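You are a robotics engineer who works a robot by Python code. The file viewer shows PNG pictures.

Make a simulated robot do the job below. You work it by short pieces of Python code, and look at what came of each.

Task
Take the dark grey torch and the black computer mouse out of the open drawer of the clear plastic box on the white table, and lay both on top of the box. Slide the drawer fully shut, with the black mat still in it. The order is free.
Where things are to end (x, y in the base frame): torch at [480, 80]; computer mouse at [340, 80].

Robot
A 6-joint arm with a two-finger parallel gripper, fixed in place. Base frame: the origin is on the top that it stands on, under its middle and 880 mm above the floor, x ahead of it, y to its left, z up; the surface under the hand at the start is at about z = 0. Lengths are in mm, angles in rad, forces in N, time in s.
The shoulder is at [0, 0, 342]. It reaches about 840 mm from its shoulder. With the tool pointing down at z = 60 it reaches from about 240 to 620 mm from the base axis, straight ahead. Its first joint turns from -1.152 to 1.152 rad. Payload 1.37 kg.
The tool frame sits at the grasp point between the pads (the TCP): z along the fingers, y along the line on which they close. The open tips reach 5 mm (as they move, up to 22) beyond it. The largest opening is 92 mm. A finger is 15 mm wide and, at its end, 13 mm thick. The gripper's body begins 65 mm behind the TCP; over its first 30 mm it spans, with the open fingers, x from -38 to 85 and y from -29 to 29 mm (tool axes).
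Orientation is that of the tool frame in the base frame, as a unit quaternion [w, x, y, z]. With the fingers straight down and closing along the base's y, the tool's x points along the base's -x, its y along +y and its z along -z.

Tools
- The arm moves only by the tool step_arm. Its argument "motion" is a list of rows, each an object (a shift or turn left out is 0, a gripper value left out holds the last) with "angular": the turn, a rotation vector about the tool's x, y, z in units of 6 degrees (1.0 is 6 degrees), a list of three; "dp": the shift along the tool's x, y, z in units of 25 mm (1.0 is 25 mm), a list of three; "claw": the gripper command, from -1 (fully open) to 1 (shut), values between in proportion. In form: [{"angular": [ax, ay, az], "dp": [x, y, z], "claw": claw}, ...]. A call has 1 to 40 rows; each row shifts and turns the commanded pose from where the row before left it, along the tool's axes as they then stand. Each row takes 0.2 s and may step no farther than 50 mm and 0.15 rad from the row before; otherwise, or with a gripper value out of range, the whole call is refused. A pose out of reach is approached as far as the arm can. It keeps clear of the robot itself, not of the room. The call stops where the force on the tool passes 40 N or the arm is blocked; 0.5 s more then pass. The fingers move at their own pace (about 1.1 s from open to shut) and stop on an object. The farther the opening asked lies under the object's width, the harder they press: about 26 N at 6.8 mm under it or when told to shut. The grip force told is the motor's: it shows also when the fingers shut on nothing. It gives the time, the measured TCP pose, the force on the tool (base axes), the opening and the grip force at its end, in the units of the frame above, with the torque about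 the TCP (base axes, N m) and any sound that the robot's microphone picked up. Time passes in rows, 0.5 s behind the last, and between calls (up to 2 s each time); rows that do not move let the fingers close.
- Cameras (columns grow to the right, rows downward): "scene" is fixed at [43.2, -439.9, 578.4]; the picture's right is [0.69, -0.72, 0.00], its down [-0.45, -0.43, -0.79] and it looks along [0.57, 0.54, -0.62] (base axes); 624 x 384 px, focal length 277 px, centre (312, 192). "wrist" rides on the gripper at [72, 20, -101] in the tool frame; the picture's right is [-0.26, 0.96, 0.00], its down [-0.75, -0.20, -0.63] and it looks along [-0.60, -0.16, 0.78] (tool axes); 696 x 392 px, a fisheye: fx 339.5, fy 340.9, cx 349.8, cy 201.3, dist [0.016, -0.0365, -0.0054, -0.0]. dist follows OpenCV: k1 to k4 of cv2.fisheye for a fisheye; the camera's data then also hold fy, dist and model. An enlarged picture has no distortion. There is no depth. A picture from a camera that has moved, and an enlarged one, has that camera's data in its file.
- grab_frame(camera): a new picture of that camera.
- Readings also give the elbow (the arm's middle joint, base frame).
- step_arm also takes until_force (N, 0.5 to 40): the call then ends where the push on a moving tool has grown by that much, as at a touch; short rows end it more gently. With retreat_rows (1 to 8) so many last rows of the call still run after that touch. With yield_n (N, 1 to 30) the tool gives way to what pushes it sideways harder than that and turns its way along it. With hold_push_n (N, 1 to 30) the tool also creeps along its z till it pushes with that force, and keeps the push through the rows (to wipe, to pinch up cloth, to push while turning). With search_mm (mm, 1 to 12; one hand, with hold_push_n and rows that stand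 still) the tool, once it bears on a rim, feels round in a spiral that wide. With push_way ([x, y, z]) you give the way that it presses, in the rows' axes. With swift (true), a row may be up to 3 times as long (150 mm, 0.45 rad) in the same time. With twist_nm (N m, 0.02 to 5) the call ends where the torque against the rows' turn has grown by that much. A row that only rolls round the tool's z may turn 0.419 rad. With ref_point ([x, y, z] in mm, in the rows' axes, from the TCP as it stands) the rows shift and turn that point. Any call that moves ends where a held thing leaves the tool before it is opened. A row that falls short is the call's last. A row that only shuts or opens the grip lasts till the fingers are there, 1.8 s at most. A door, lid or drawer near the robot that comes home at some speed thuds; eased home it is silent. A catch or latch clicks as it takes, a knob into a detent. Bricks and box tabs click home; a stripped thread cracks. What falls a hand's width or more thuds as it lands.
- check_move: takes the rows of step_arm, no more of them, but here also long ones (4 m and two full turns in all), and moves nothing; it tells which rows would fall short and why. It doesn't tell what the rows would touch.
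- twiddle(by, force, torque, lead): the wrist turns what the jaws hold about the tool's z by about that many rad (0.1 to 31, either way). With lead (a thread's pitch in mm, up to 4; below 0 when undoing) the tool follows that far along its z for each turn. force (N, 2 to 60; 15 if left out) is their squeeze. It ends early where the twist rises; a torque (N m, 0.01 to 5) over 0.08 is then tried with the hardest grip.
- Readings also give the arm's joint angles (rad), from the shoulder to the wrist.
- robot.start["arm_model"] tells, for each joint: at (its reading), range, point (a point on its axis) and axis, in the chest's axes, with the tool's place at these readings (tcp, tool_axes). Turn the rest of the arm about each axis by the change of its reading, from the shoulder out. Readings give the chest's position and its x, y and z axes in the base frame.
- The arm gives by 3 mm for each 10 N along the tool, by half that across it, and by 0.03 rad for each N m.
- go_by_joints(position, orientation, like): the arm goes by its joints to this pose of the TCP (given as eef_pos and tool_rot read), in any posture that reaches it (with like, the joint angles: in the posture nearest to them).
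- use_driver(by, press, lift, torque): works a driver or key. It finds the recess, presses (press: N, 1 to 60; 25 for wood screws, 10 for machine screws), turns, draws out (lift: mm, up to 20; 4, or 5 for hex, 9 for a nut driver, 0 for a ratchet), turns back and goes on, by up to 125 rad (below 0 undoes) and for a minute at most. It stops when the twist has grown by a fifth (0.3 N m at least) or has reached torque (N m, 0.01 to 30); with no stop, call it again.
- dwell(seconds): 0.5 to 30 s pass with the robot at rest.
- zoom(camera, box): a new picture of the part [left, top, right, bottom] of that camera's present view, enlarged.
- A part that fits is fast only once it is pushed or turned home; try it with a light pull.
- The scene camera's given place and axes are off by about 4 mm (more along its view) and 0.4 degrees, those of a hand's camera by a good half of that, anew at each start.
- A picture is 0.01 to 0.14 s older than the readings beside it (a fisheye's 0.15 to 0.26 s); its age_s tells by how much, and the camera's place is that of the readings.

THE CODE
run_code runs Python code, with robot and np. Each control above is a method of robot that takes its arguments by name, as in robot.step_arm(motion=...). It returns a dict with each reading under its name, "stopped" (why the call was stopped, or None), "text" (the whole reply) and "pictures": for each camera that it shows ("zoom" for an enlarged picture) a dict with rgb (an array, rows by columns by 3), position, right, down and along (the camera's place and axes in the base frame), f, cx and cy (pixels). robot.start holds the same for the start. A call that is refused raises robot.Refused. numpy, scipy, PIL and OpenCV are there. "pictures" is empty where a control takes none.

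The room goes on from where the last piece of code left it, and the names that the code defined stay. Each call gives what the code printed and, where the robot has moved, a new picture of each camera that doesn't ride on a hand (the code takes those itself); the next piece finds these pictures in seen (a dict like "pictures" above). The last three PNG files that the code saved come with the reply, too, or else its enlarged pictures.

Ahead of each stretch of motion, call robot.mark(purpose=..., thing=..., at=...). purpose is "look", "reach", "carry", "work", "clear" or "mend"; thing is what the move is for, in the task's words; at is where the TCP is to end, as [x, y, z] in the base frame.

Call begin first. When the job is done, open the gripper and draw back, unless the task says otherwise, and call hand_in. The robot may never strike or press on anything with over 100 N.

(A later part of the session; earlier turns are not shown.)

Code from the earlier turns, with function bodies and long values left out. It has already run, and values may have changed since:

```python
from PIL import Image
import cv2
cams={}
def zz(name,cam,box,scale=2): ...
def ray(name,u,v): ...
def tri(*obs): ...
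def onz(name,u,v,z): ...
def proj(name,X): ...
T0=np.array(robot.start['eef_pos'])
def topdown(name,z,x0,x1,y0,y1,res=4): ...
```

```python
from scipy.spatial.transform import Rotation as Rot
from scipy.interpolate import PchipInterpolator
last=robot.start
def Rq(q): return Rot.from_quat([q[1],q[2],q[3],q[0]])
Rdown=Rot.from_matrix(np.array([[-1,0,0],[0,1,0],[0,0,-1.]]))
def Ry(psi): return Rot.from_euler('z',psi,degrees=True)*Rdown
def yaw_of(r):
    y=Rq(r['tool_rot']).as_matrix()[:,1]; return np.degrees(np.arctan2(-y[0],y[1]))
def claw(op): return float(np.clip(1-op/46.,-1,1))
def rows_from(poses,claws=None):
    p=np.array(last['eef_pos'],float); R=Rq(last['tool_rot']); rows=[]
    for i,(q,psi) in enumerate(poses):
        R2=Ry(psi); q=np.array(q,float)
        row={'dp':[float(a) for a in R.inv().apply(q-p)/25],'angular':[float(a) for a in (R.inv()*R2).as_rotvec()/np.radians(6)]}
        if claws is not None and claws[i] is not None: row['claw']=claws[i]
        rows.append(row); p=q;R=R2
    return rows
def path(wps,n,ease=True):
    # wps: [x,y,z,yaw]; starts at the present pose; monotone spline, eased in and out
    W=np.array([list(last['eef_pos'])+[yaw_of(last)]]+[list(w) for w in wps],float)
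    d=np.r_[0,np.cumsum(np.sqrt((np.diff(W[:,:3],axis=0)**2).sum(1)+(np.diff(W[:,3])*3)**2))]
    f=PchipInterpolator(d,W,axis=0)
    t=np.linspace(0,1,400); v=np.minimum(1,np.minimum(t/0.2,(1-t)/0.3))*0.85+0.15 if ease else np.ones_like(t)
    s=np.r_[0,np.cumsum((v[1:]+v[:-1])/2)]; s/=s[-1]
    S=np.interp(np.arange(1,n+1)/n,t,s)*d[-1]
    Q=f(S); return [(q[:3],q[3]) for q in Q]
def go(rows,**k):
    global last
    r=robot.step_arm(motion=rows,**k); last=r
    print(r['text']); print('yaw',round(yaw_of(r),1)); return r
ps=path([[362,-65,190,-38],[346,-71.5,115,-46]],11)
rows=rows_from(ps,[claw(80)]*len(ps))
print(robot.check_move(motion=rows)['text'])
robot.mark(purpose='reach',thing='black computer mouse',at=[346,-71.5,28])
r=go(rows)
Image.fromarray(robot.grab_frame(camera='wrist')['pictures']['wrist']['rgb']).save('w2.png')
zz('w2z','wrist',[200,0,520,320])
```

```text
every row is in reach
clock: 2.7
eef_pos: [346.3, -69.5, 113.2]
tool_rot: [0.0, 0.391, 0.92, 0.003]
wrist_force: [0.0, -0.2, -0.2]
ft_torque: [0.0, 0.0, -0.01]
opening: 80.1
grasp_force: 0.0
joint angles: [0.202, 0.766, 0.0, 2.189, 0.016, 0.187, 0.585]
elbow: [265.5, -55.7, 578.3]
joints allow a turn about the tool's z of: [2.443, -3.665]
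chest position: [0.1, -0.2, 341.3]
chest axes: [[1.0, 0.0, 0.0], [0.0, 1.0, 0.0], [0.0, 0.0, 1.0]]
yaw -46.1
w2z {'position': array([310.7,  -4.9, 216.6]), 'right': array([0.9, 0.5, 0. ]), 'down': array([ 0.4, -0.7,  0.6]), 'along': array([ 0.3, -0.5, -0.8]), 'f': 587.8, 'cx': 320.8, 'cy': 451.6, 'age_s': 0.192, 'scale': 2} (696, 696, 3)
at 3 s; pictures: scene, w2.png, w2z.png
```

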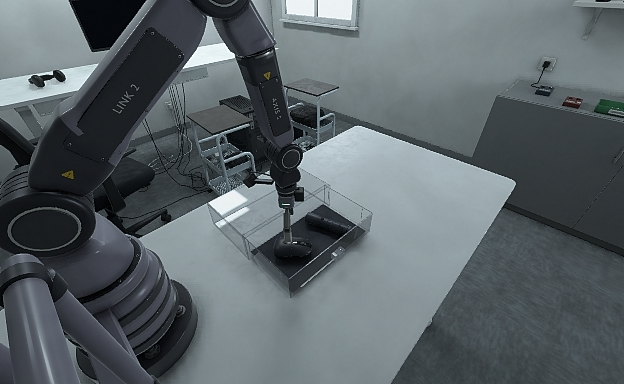

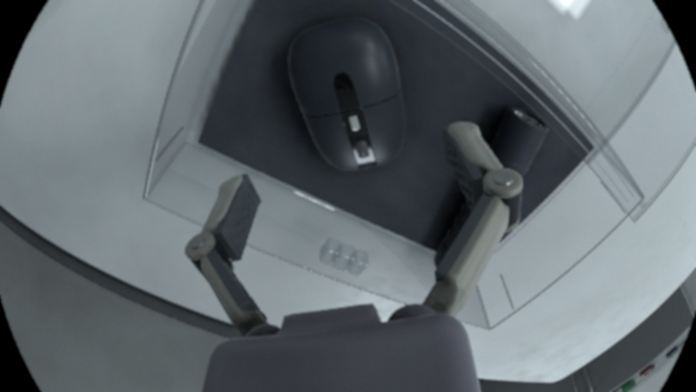

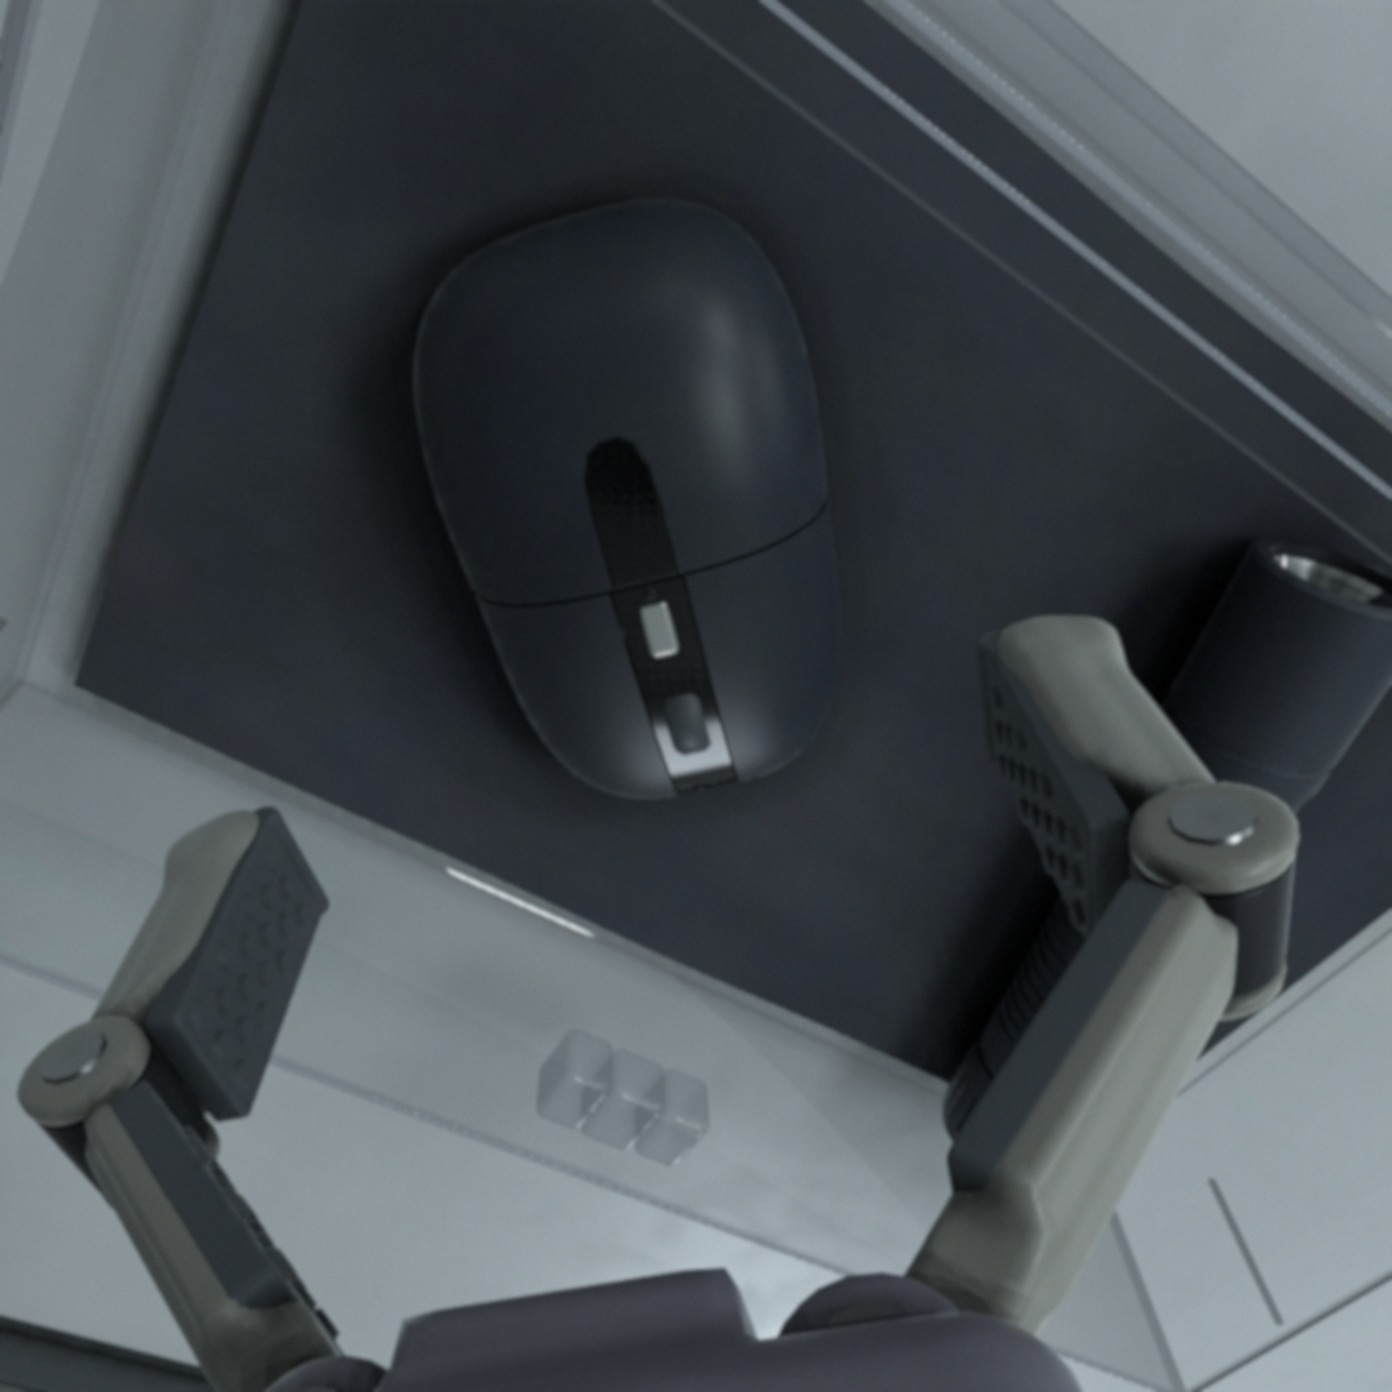

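```python
for k,o in {'seam near':[('w2z',475,594),('wA',262,203)],'seam far':[('w2z',829,497),('wA',459,344)],'strip end':[('w2z',615,438),('wA',375,178)],'dot':[('w2z',651,594),('wM',726,42)],'white':[('w2z',659,630),('wM',706,108)],
 'front strip L':[('w2z',677,795),('wM',562,468)],'front strip R':[('w2z',737,780),('wM',660,530)],
 'mat front near':[('w2z',76,685),('sA',640,710)]}.items():
    print(k,*tri(*o))
print(onz('w2z',76,685,8),onz('w2z',940,1078,8))
print(onz('w2z',475,594,27),onz('w2z',829,497,27),onz('w2z',707,788,27),onz('w2z',570,213,27))
Image.fromarray(topdown('w2z',27,280,420,-140,0,res=6)).save('td.png')
zz('sG2','scene',[240,160,340,265])
r=robot.grab_frame(camera='scene'); print(r['text'])
```

```text
seam near [325.8 -92.1  28.9] [1.2 1.2]
seam far [369.7 -50.1  27.7] [1.1 1.1]
strip end [332.1 -54.2  47.2] [2.3 2.3]
dot [348.9 -72.5  43. ] [1.2 1.2]
white [353.1 -77.   42.9] [1. 1.]
front strip L [ 377.  -111.9   26.5] [0.9 0.9]
front strip R [ 385.5 -103.8   26.2] [1. 1.]
mat front near [ 271.7 -156.1   11.5] [4.7 4.7]
[ 266.9 -156.     8. ] [ 486.8 -164.2    8. ]
[326.7 -91.9  27. ] [370.1 -49.1  27. ] [ 381.5 -106.6   27. ] [315.4 -33.5  27. ]
sG2 {'position': array([  43.2, -439.9,  578.4]), 'right': array([ 0.7, -0.7,  0. ]), 'down': array([-0.4, -0.4, -0.8]), 'along': array([ 0.6,  0.5, -0.6]), 'f': 1013.8, 'cx': 392.5, 'cy': 117.0, 'age_s': 0.039, 'scale': 2} (384, 624, 3)
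taken
at 3 s; pictures: td.png, sG2.png
```

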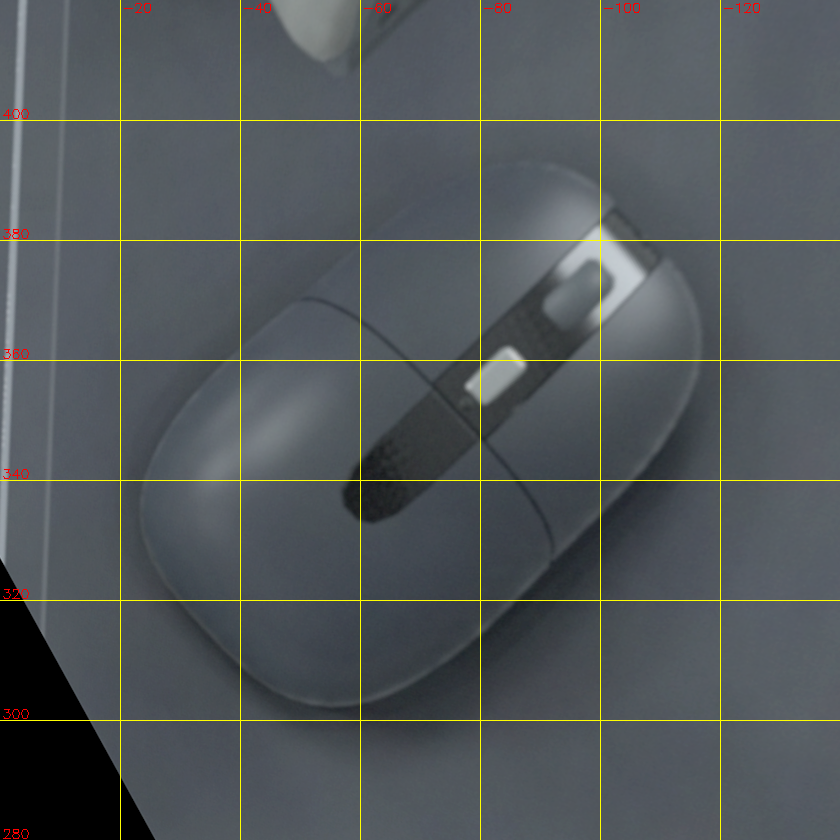

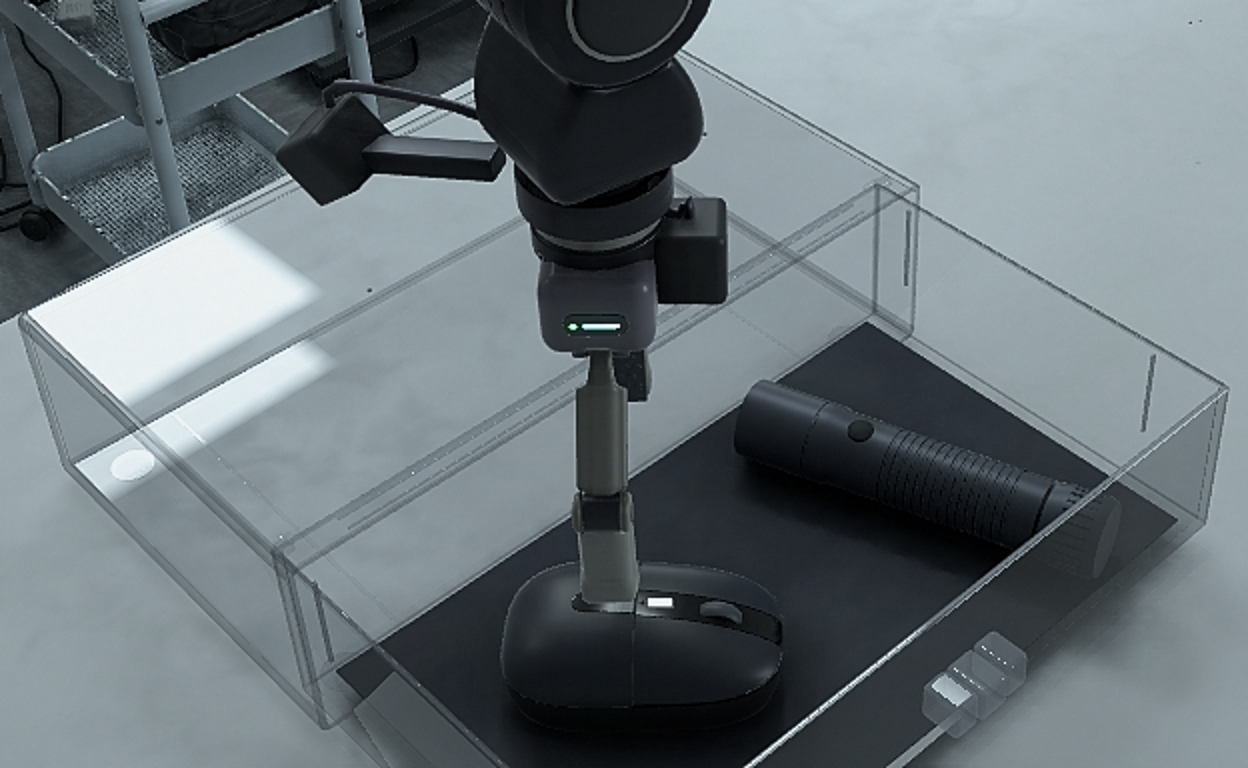

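```python
ps=path([[346.8,-69,28,-46]],7)
rows=rows_from(ps)
rows+= [{'claw':claw(52)},{'claw':claw(52)}]
r=go(rows)
zz('sG2','scene',[240,180,340,275])
Image.fromarray(robot.grab_frame(camera='wrist')['pictures']['wrist']['rgb']).save('w2.png')
```

```text
clock: 5.6
eef_pos: [345.7, -69.9, 29.9]
tool_rot: [-0.001, 0.391, 0.92, -0.001]
wrist_force: [0.5, -0.1, 0.7]
mean force: [0.12, 0.59, 0.73]
ft_torque: [0.02, 0.0, -0.02]
opening: 61.7
grasp_force: 23.4
joint angles: [0.201, 1.014, 0.0, 2.121, -0.126, 0.005, 0.726]
elbow: [312.0, -61.1, 505.5]
joints allow a turn about the tool's z of: [2.618, -6.283]
chest position: [0.1, -0.2, 341.3]
chest axes: [[1.0, 0.0, 0.0], [0.0, 1.0, 0.0], [0.0, 0.0, 1.0]]
yaw -46.1
sG2 {'position': array([  43.2, -439.9,  578.4]), 'right': array([ 0.7, -0.7,  0. ]), 'down': array([-0.4, -0.4, -0.8]), 'along': array([ 0.6,  0.5, -0.6]), 'f': 1120.5, 'cx': 400.9, 'cy': 48.5, 'age_s': 0.025, 'scale': 2} (384, 624, 3)
at 6 s; pictures: scene, sG2.png, w2.png
```

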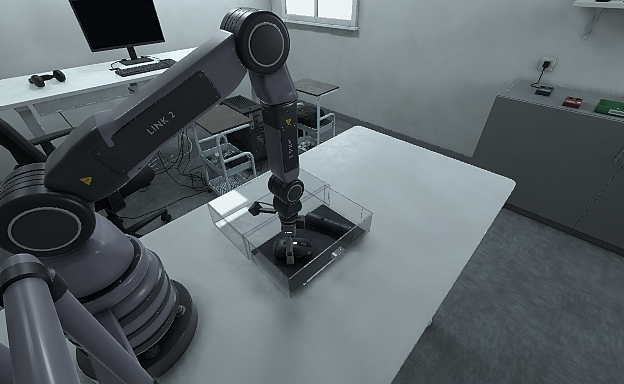

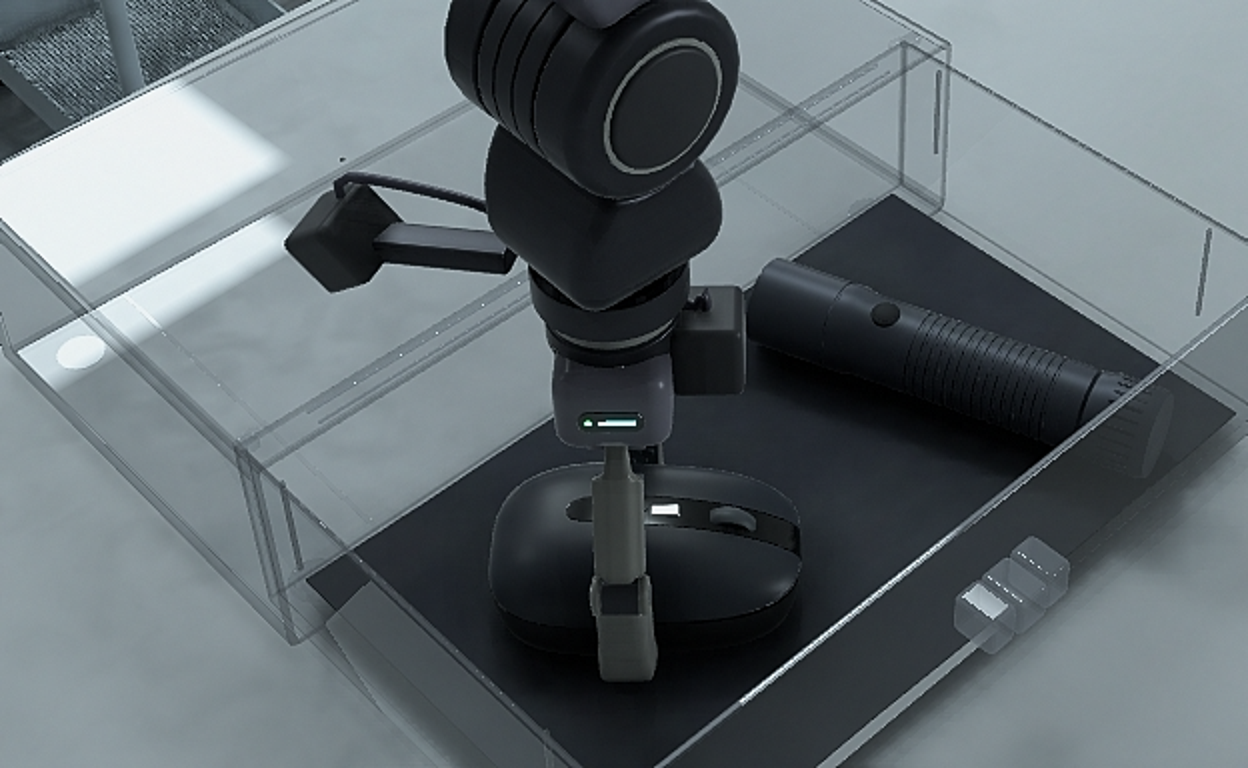

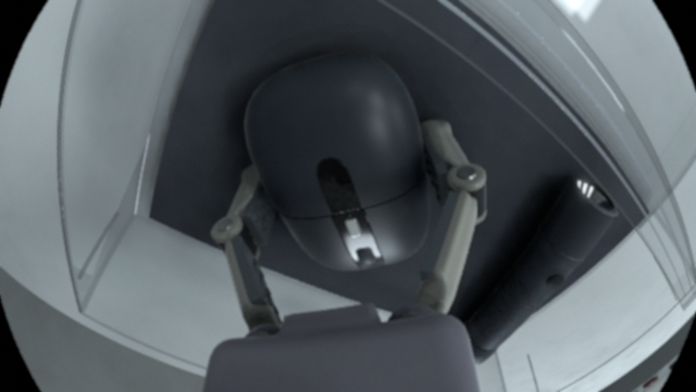

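```python
robot.mark(purpose='carry',thing='black computer mouse',at=[338,81.5,103])
ps=path([[345.7,-70,85,-46],[345.3,-64,122,-46],[343,-15,136,-46],[339,60,131,-46],[338,81.5,110,-46]],16)
for q,psi in ps: print(q,end=' ')
rows=rows_from(ps)
print(robot.check_move(motion=rows)['text'])
r=go(rows)
if r['stopped'] is None and r['grasp_force']>10:
    z0=r['eef_pos'][2]
    n=int(np.ceil((z0-99)/1.5))
    ps=[(np.array([338,81.5,z0-1.5*(i+1)]),-46) for i in range(n)]
    r=go(rows_from(ps),until_force=2.0)
zz('sG2','scene',[200,150,320,260])
Image.fromarray(robot.grab_frame(camera='wrist')['pictures']['wrist']['rgb']).save('w2.png')
```

```text
[345.7 -69.9  35.5] [345.7 -70.   46.4] [345.7 -70.   62.5] [345.7 -70.   82.1] [345.6 -68.6 103.9] [345.3 -64.2 121.6] [344.7 -51.2 129.6] [343.6 -28.6 134.9] [342.6  -7.7 136. ] [341.5  12.9 135.4] [340.4  33.6 134.1] [339.4  51.6 132.2] [338.8  64.3 129.4] [338.4  72.9 121.6] [338.1  78.5 114.2] [338.   81.5 110. ] every row is in reach
clock: 9.1
eef_pos: [338.2, 81.5, 108.8]
tool_rot: [0.0, 0.391, 0.92, -0.001]
wrist_force: [-0.7, -0.3, -0.9]
ft_torque: [-0.03, 0.01, 0.04]
opening: 61.7
grasp_force: 23.3
joint angles: [-0.237, 0.778, 0.0, 2.208, -0.009, 0.155, 1.047]
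elbow: [265.1, 65.0, 575.3]
joints allow a turn about the tool's z of: [1.92, -4.014]
chest position: [0.1, -0.2, 341.3]
chest axes: [[1.0, 0.0, 0.0], [0.0, 1.0, 0.0], [0.0, 0.0, 1.0]]
yaw -46.1
clock: 10.5
eef_pos: [338.4, 80.4, 104.4]
tool_rot: [-0.001, 0.391, 0.92, -0.001]
wrist_force: [0.1, 0.4, 0.4]
ft_torque: [0.02, 0.01, -0.03]
opening: 61.7
grasp_force: 22.3
joint angles: [-0.234, 0.787, 0.0, 2.204, -0.005, 0.15, 1.042]
elbow: [268.0, 63.2, 571.0]
joints allow a turn about the tool's z of: [1.92, -4.014]
chest position: [0.1, -0.2, 341.3]
chest axes: [[1.0, 0.0, 0.0], [0.0, 1.0, 0.0], [0.0, 0.0, 1.0]]
stopped in row 4: the force on the tool changed by as much as was asked; the commanded pose now lies on the row's line, as far along as the tool got
yaw -46.1
sG2 {'position': array([  43.2, -439.9,  578.4]), 'right': array([ 0.7, -0.7,  0. ]), 'down': array([-0.4, -0.4, -0.8]), 'along': array([ 0.6,  0.5, -0.6]), 'f': 967.7, 'cx': 493.5, 'cy': 146.6, 'age_s': 0.023, 'scale': 2} (384, 624, 3)
at 10 s; pictures: scene, sG2.png, w2.png
```

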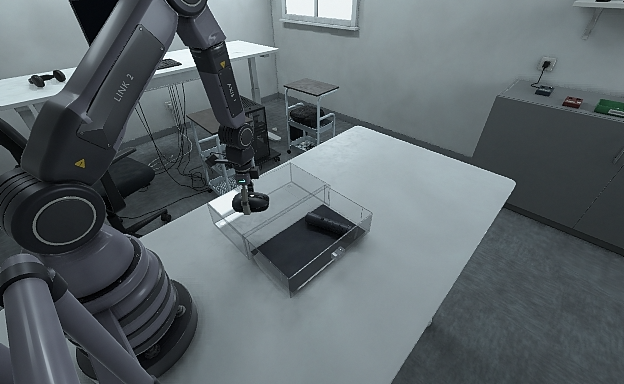

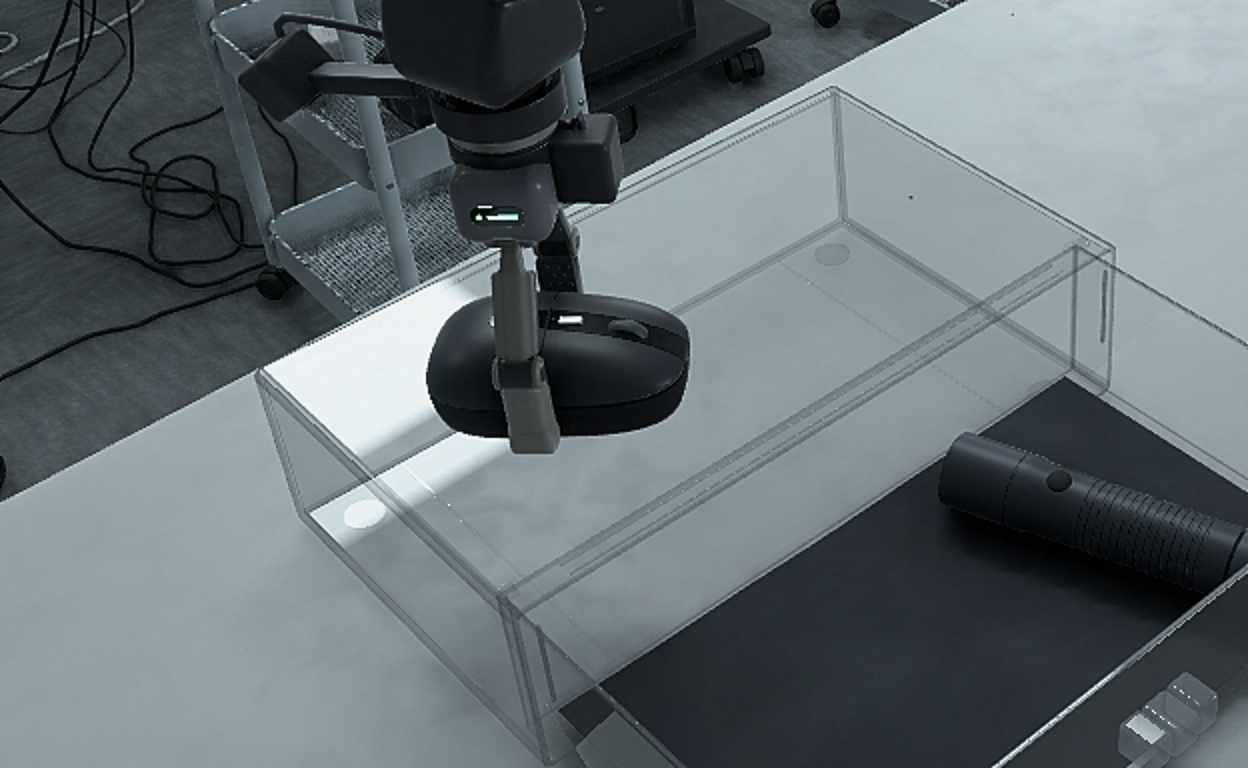

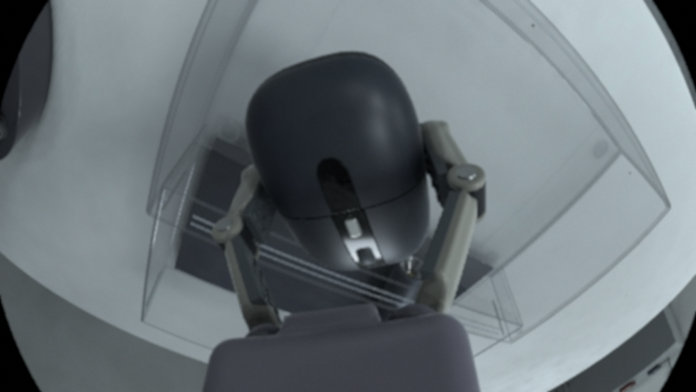

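```python
print(onz('sB',1127,403,23), onz('wB',1192,702,23))
robot.mark(purpose='clear',thing='black computer mouse',at=[338.4,80.4,150])
p0=np.array(last['eef_pos'])
rows=[{'claw':claw(78)}]
ps=path([[p0[0],p0[1],138,-46],[p0[0]+8,p0[1]-9,155,-47.5]],4)
rows+=rows_from(ps)
r=go(rows)
robot.mark(purpose='reach',thing='dark grey torch',at=[477,-91,33])
ps=path([[410,-8,158,-60],[468,-80,130,-71.5],[477,-91,108,-73.5]],10)
rows=rows_from(ps,[None,None,None]+[claw(56)]*7)
r=go(rows)
zz('sG2','scene',[200,150,380,290])
Image.fromarray(robot.grab_frame(camera='wrist')['pictures']['wrist']['rgb']).save('w2.png')
zz('w3z','wrist',[200,0,520,320])
```

```text
[ 506.2 -164.6   23. ] [455.8 -22.   23. ]
clock: 12.4
eef_pos: [346.0, 72.3, 156.5]
tool_rot: [0.0, 0.4, 0.916, 0.001]
wrist_force: [-0.8, -0.3, -0.5]
ft_torque: [0.02, -0.05, -0.03]
opening: 77.6
grasp_force: 0.2
joint angles: [-0.204, 0.644, 0.0, 2.194, 0.0, 0.304, 1.03]
elbow: [236.9, 46.7, 610.1]
joints allow a turn about the tool's z of: [1.92, -4.014]
chest position: [0.1, -0.2, 341.3]
chest axes: [[1.0, 0.0, 0.0], [0.0, 1.0, 0.0], [0.0, 0.0, 1.0]]
yaw -47.2
clock: 14.8
eef_pos: [478.1, -94.1, 109.4]
tool_rot: [0.002, 0.601, 0.799, -0.002]
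wrist_force: [0.1, -0.5, 0.3]
ft_torque: [-0.02, 0.01, 0.02]
opening: 55.5
grasp_force: 0.1
joint angles: [0.19, 0.951, 0.0, 1.628, -0.01, 0.559, 1.107]
elbow: [303.2, -58.2, 522.6]
joints allow a turn about the tool's z of: [1.92, -4.014]
chest position: [0.1, -0.2, 341.3]
chest axes: [[1.0, 0.0, 0.0], [0.0, 1.0, 0.0], [0.0, 0.0, 1.0]]
yaw -73.9
sG2 {'position': array([  43.2, -439.9,  578.4]), 'right': array([ 0.7, -0.7,  0. ]), 'down': array([-0.4, -0.4, -0.8]), 'along': array([ 0.6,  0.5, -0.6]), 'f': 760.3, 'cx': 372.3, 'cy': 115.2, 'age_s': 0.021, 'scale': 2} (384, 624, 3)
w3z {'position': array([475.2, -17.1, 210.2]), 'right': array([1., 0., 0.]), 'down': array([ 0. , -0.8,  0.6]), 'along': array([ 0. , -0.6, -0.8]), 'f': 587.8, 'cx': 320.8, 'cy': 451.6, 'age_s': 0.206, 'scale': 2} (696, 696, 3)
at 15 s; pictures: scene, sG2.png, w2.png, w3z.png
```

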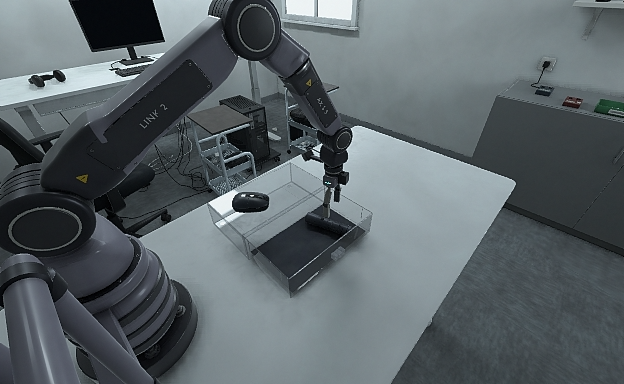

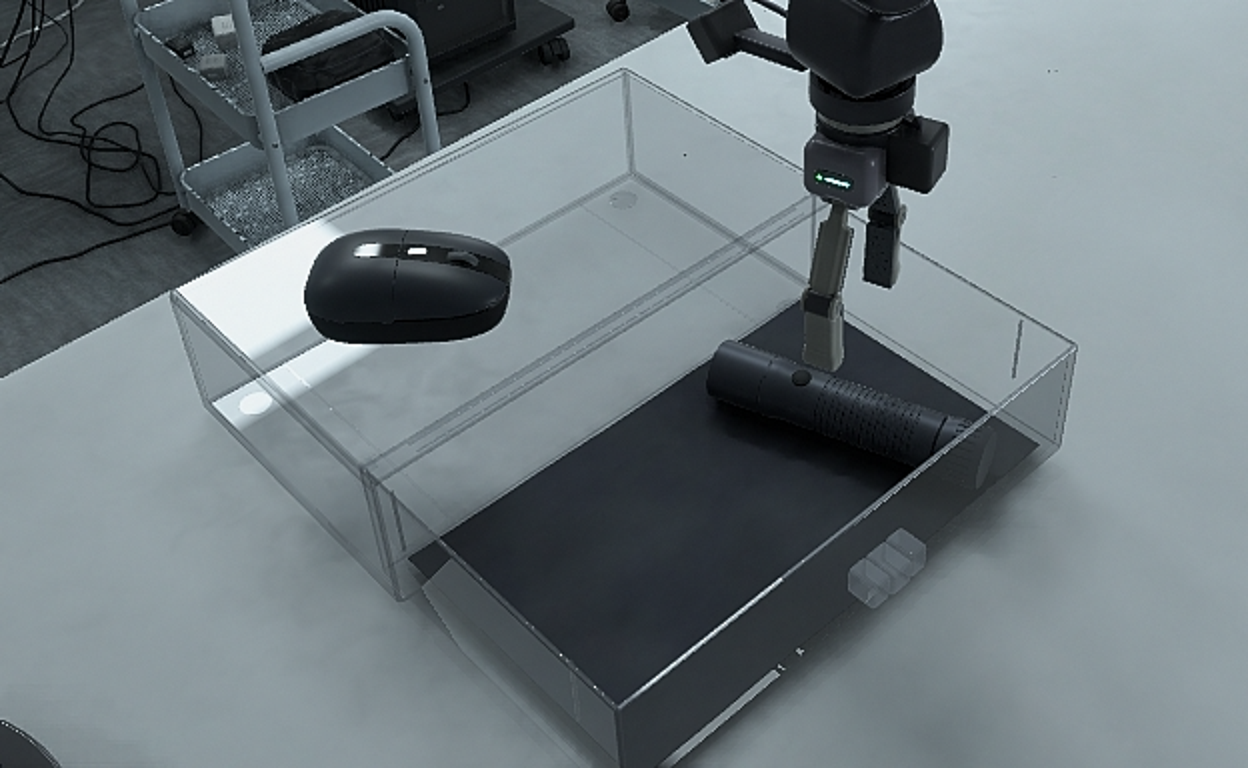

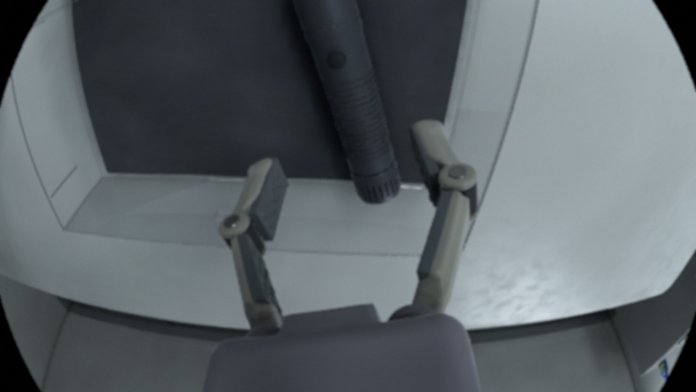

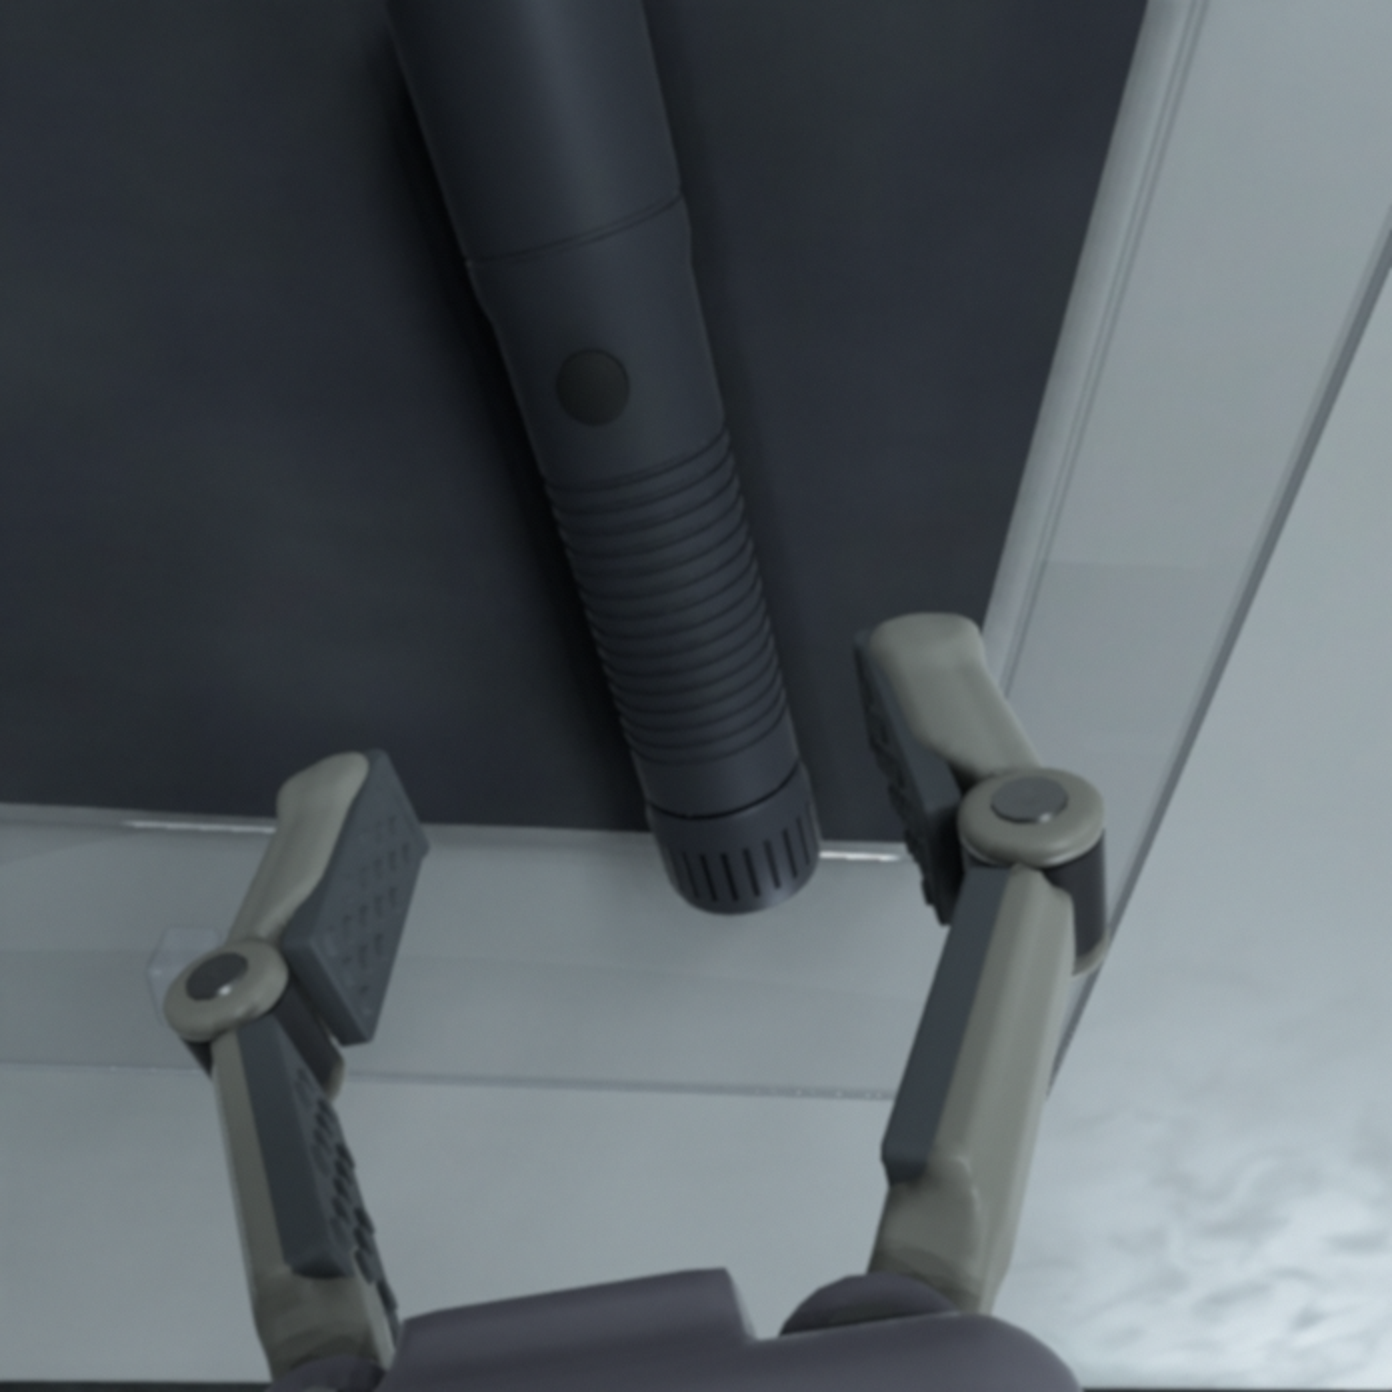

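```python
print('btn',*tri(('w3z',592,386),('wB',994,845)))
print('btn',*tri(('w3z',592,386),('sB',724,226)))
a=[onz('w3z',u,v,23.5) for u,v in [(467,265),(680,193),(645,802),(803,762),(546,482),(726,428),(668,885),(820,860)]]
for i in range(0,8,2): print((a[i]+a[i+1])/2, np.linalg.norm(a[i]-a[i+1]))
d=(a[2]+a[3])/2-(a[0]+a[1])/2; print(np.degrees(np.arctan2(d[1],d[0])))
print('front rim',onz('w3z',0,1065,74),onz('w3z',890,1095,74),'far rim',onz('w3z',1392,240,74),onz('w3z',1060,1070,74))
print('mat front',onz('w3z',0,802,7.5),onz('w3z',900,843,7.5))
print('mouse white from scene',onz('sG2',417,251,43+74))
zz('w3y','wrist',[30,100,330,300])
Image.fromarray(topdown('w3z',23.5,420,560,-190,0,res=5)).save('td.png')
```

```text
btn [469.5 -67.9  30.8] [1.4 1.4]
btn [472.  -67.2  37.1] [3.5 3.5]
[466.3 -47.8  23.5] 31.321307806905423
[ 493.  -139.1   23.5] 30.778120434350214
[475.5 -78.7  23.5] 29.342244332955055
[ 498.4 -160.5   23.5] 30.773122643538954
-73.67996012959135
front rim [ 370.3 -164.4   74. ] [ 520.9 -169.6   74. ] far rim [552.7 -39.   74. ] [ 548.7 -162.9   74. ]
mat front [ 344.9 -156.9    7.5] [ 533.3 -164.3    7.5]
mouse white from scene [349.   70.2 117. ]
w3y {'position': array([475.2, -17.1, 210.2]), 'right': array([1., 0., 0.]), 'down': array([ 0. , -0.8,  0.6]), 'along': array([ 0. , -0.6, -0.8]), 'f': 469.5, 'cx': 723.3, 'cy': 351.2, 'age_s': 0.206, 'scale': 2} (696, 696, 3)
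at 15 s; pictures: w3y.png, td.png
```

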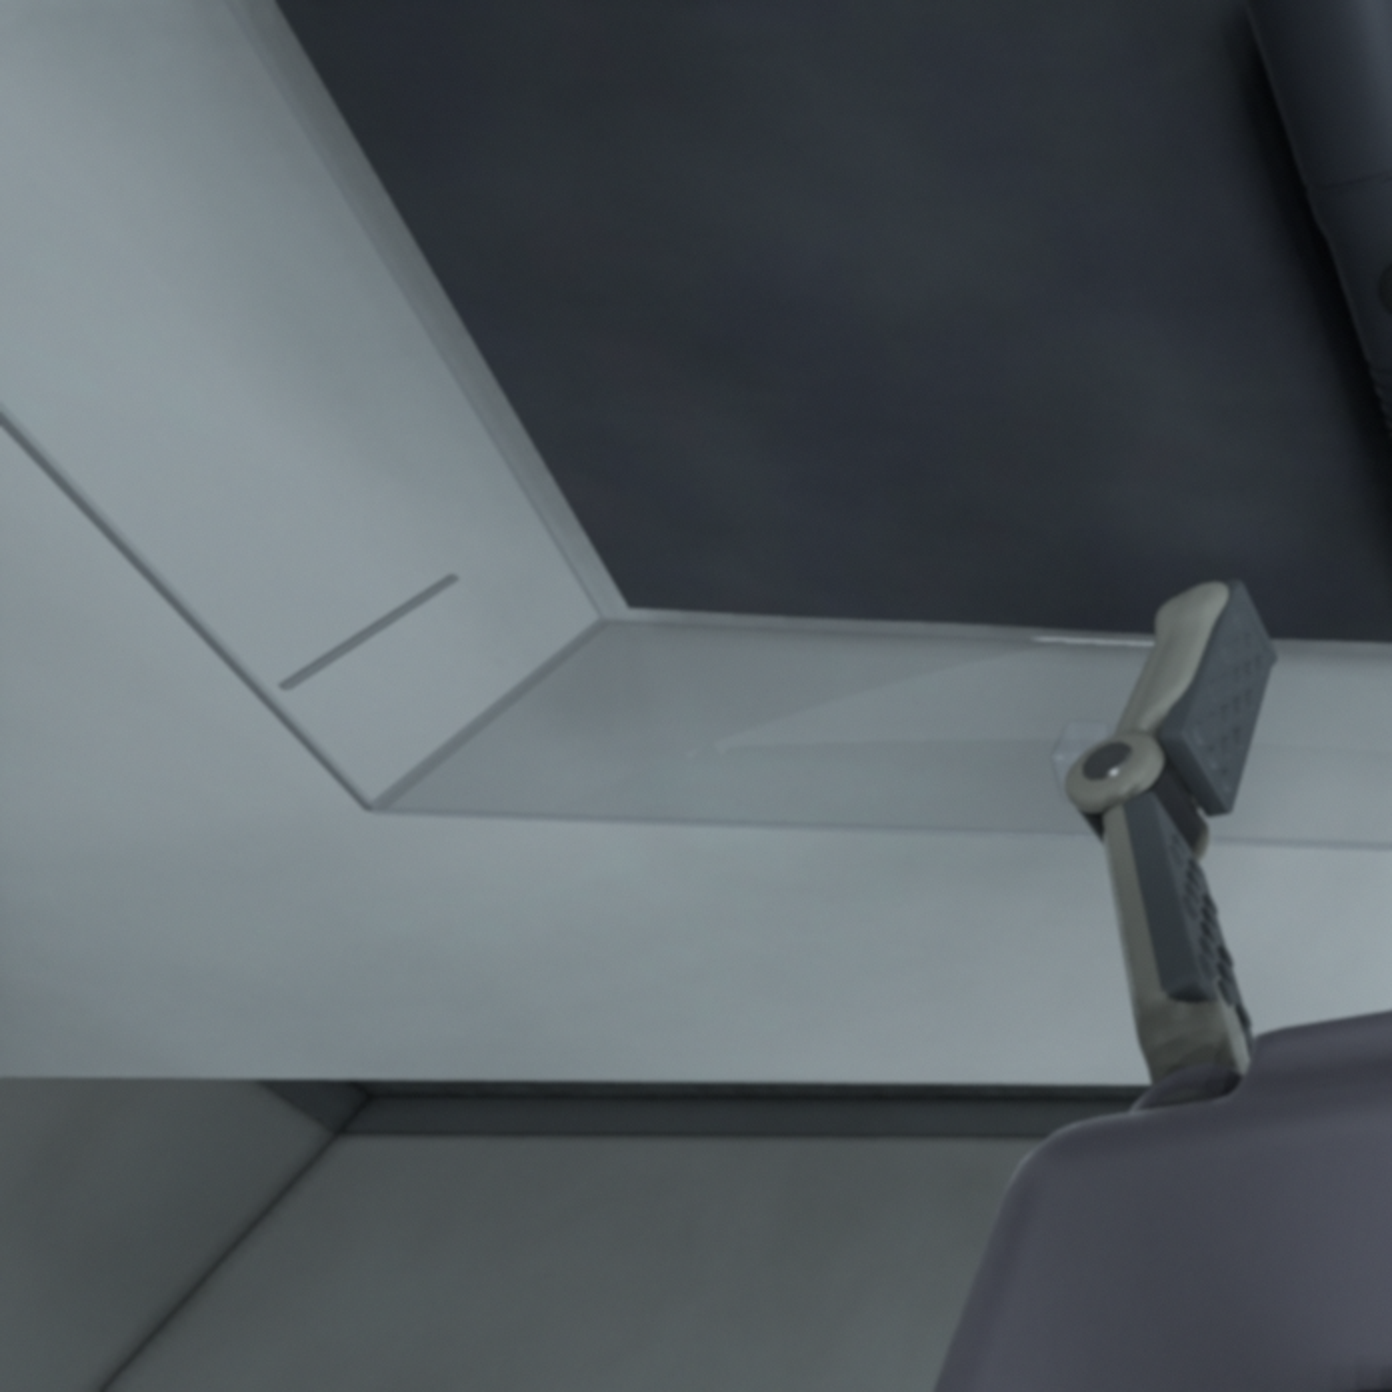

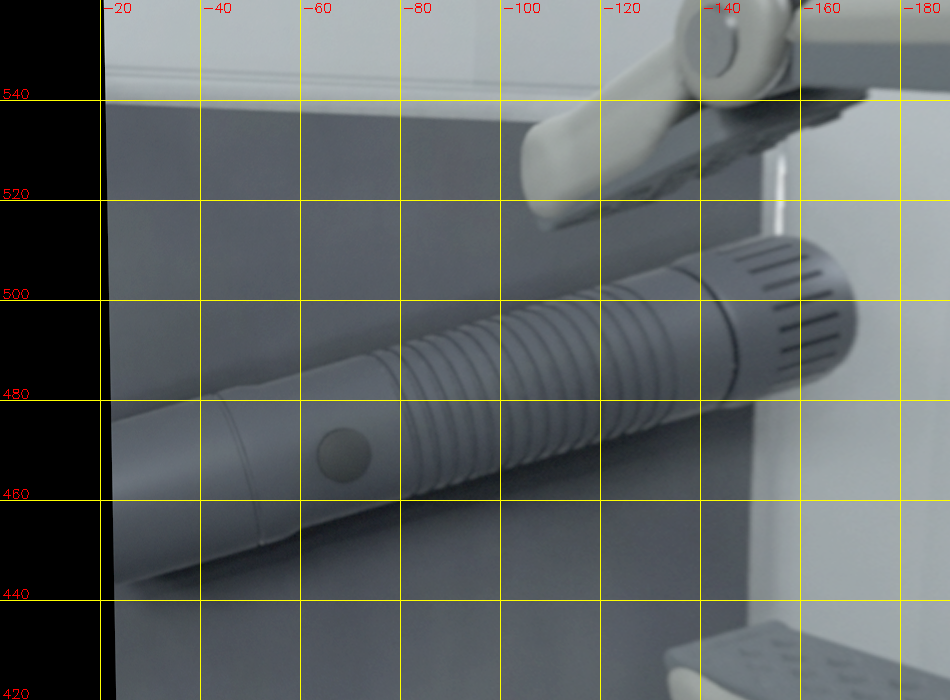

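```python
ps=path([[477.8,-90.5,31.5,-73.7]],7)
rows=rows_from(ps)
rows+= [{'claw':claw(20)},{'claw':claw(20)}]
r=go(rows)
zz('sG2','scene',[285,165,385,260])
Image.fromarray(robot.grab_frame(camera='wrist')['pictures']['wrist']['rgb']).save('w2.png')
```

```text
clock: 17.6
eef_pos: [476.2, -87.4, 30.5]
tool_rot: [0.001, 0.597, 0.803, 0.002]
wrist_force: [-0.6, 0.2, 0.8]
mean force: [-0.51, -0.42, 0.61]
ft_torque: [0.0, 0.04, 0.0]
opening: 29.0
grasp_force: 23.1
joint angles: [0.183, 1.129, 0.0, 1.576, 0.012, 0.436, 1.082]
elbow: [330.1, -64.8, 469.0]
joints allow a turn about the tool's z of: [1.92, -4.014]
chest position: [0.1, -0.2, 341.3]
chest axes: [[1.0, 0.0, 0.0], [0.0, 1.0, 0.0], [0.0, 0.0, 1.0]]
yaw -73.3
sG2 {'position': array([  43.2, -439.9,  578.4]), 'right': array([ 0.7, -0.7,  0. ]), 'down': array([-0.4, -0.4, -0.8]), 'along': array([ 0.6,  0.5, -0.6]), 'f': 1120.5, 'cx': 219.0, 'cy': 109.1, 'age_s': 0.029, 'scale': 2} (384, 624, 3)
at 18 s; pictures: scene, sG2.png, w2.png
```

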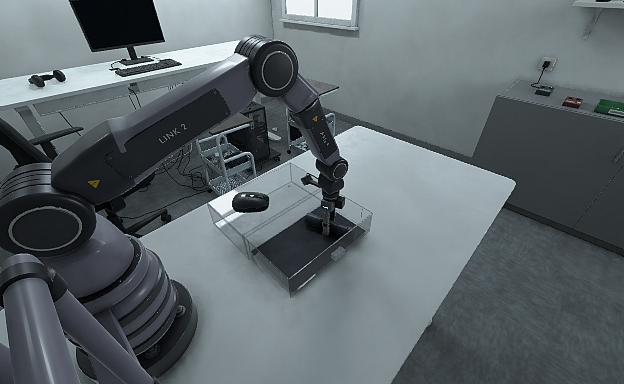

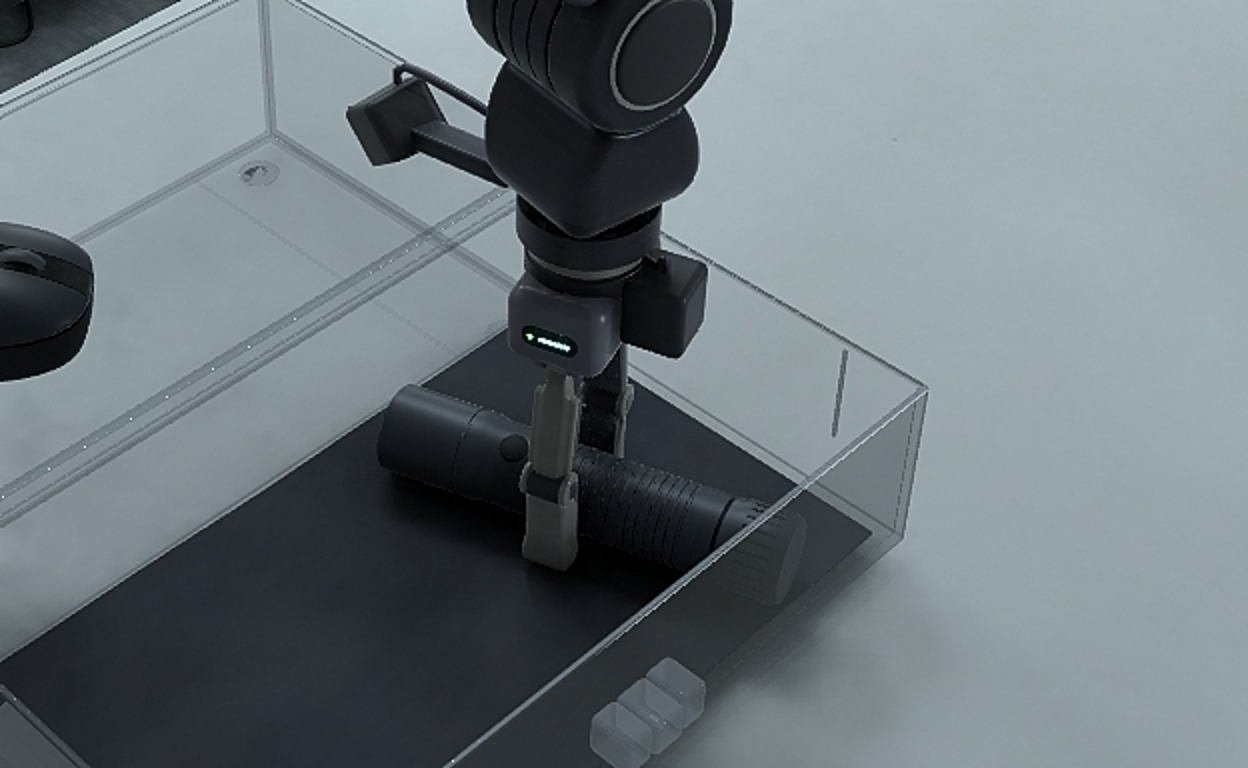

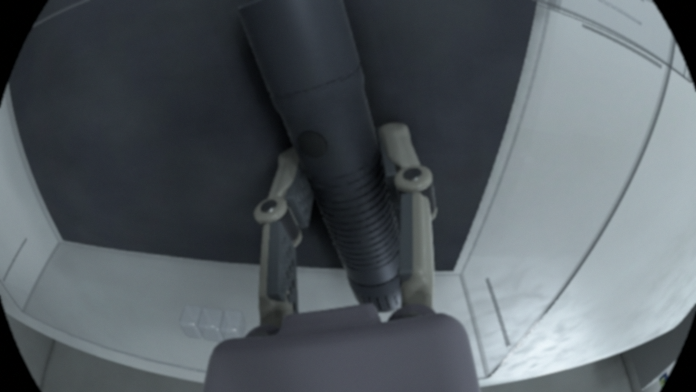

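```python
robot.mark(purpose='carry',thing='dark grey torch',at=[480,82.5,105])
ps=path([[476,-87.7,38,-72],[472,-89,58,-55],[471,-89,110,-53],[473,-68,133,-57],[478,15,138,-77],[480,72,126,-88.5],[480,82.5,111,-90]],23)
for q,psi in ps: print(q,round(psi,1),end='; ')
rows=rows_from(ps)
print(robot.check_move(motion=rows)['text'])
r=go(rows)
if r['stopped'] is None and r['grasp_force']>10:
    p0=np.array(r['eef_pos'])
    n=int(np.ceil((p0[2]-100)/1.5))
    ps=[(p0-[0,0,1.5*(i+1)],yaw_of(r)) for i in range(n)]
    r=go(rows_from(ps),until_force=2.2)
zz('sG2','scene',[240,135,345,225])
Image.fromarray(robot.grab_frame(camera='wrist')['pictures']['wrist']['rgb']).save('w2.png')
```

```text
[476.1 -87.6  35. ] -72.6; [475.8 -87.8  40.2] -71.1; [475.1 -88.2  44.8] -67.4; [473.7 -88.6  49.1] -61.5; [472.3 -89.   54.9] -55.9; [471.6 -89.   67.3] -54.2; [471.2 -89.   87.7] -53.4; [471.  -89.  107.7] -53.0; [471.7 -82.  123.8] -54.3; [473.1 -67.2 133.1] -57.2; [474.1 -53.5 134.9] -60.2; [475.1 -38.8 136.2] -63.8; [476.  -23.3 137.1] -67.8; [476.9  -7.5 137.7] -71.7; [477.7   8.3 138. ] -75.5; [478.4  24.1 137.7] -79.0; [479.1  40.1 135.7] -82.4; [479.6  53.7 132.7] -85.2; [479.9  64.4 129.3] -87.2; [480.   72.1 126. ] -88.5; [480.   77.2 120.6] -89.3; [480.   80.5 114.8] -89.7; [480.   82.5 111. ] -90.0; every row is in reach
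clock: 22.5
eef_pos: [480.7, 83.1, 111.6]
tool_rot: [-0.001, 0.706, 0.708, -0.001]
wrist_force: [-0.4, 0.6, -1.8]
ft_torque: [0.04, -0.02, 0.01]
opening: 29.0
grasp_force: 23.0
joint angles: [-0.169, 0.953, 0.0, 1.616, 0.002, 0.576, 1.737]
elbow: [301.7, 52.6, 525.5]
joints allow a turn about the tool's z of: [1.222, -4.712]
chest position: [0.1, -0.2, 341.3]
chest axes: [[1.0, 0.0, 0.0], [0.0, 1.0, 0.0], [0.0, 0.0, 1.0]]
yaw -89.8
clock: 24.1
eef_pos: [481.8, 82.0, 105.6]
tool_rot: [-0.001, 0.706, 0.708, -0.001]
wrist_force: [-0.5, 0.1, -0.7]
ft_torque: [0.03, 0.02, 0.0]
opening: 29.0
grasp_force: 22.9
joint angles: [-0.168, 0.962, 0.0, 1.614, 0.002, 0.567, 1.735]
elbow: [308.3, 52.7, 523.0]
joints allow a turn about the tool's z of: [1.222, -4.712]
chest position: [0.1, -0.2, 341.3]
chest axes: [[1.0, 0.0, 0.0], [0.0, 1.0, 0.0], [0.0, 0.0, 1.0]]
stopped in row 5: the force on the tool changed by as much as was asked; the commanded pose now lies on the row's line, as far along as the tool got
yaw -89.8
sG2 {'position': array([  43.2, -439.9,  578.4]), 'right': array([ 0.7, -0.7,  0. ]), 'down': array([-0.4, -0.4, -0.8]), 'along': array([ 0.6,  0.5, -0.6]), 'f': 1182.7, 'cx': 395.2, 'cy': 243.2, 'age_s': 0.03, 'scale': 2} (384, 624, 3)
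at 24 s; pictures: scene, sG2.png, w2.png
```

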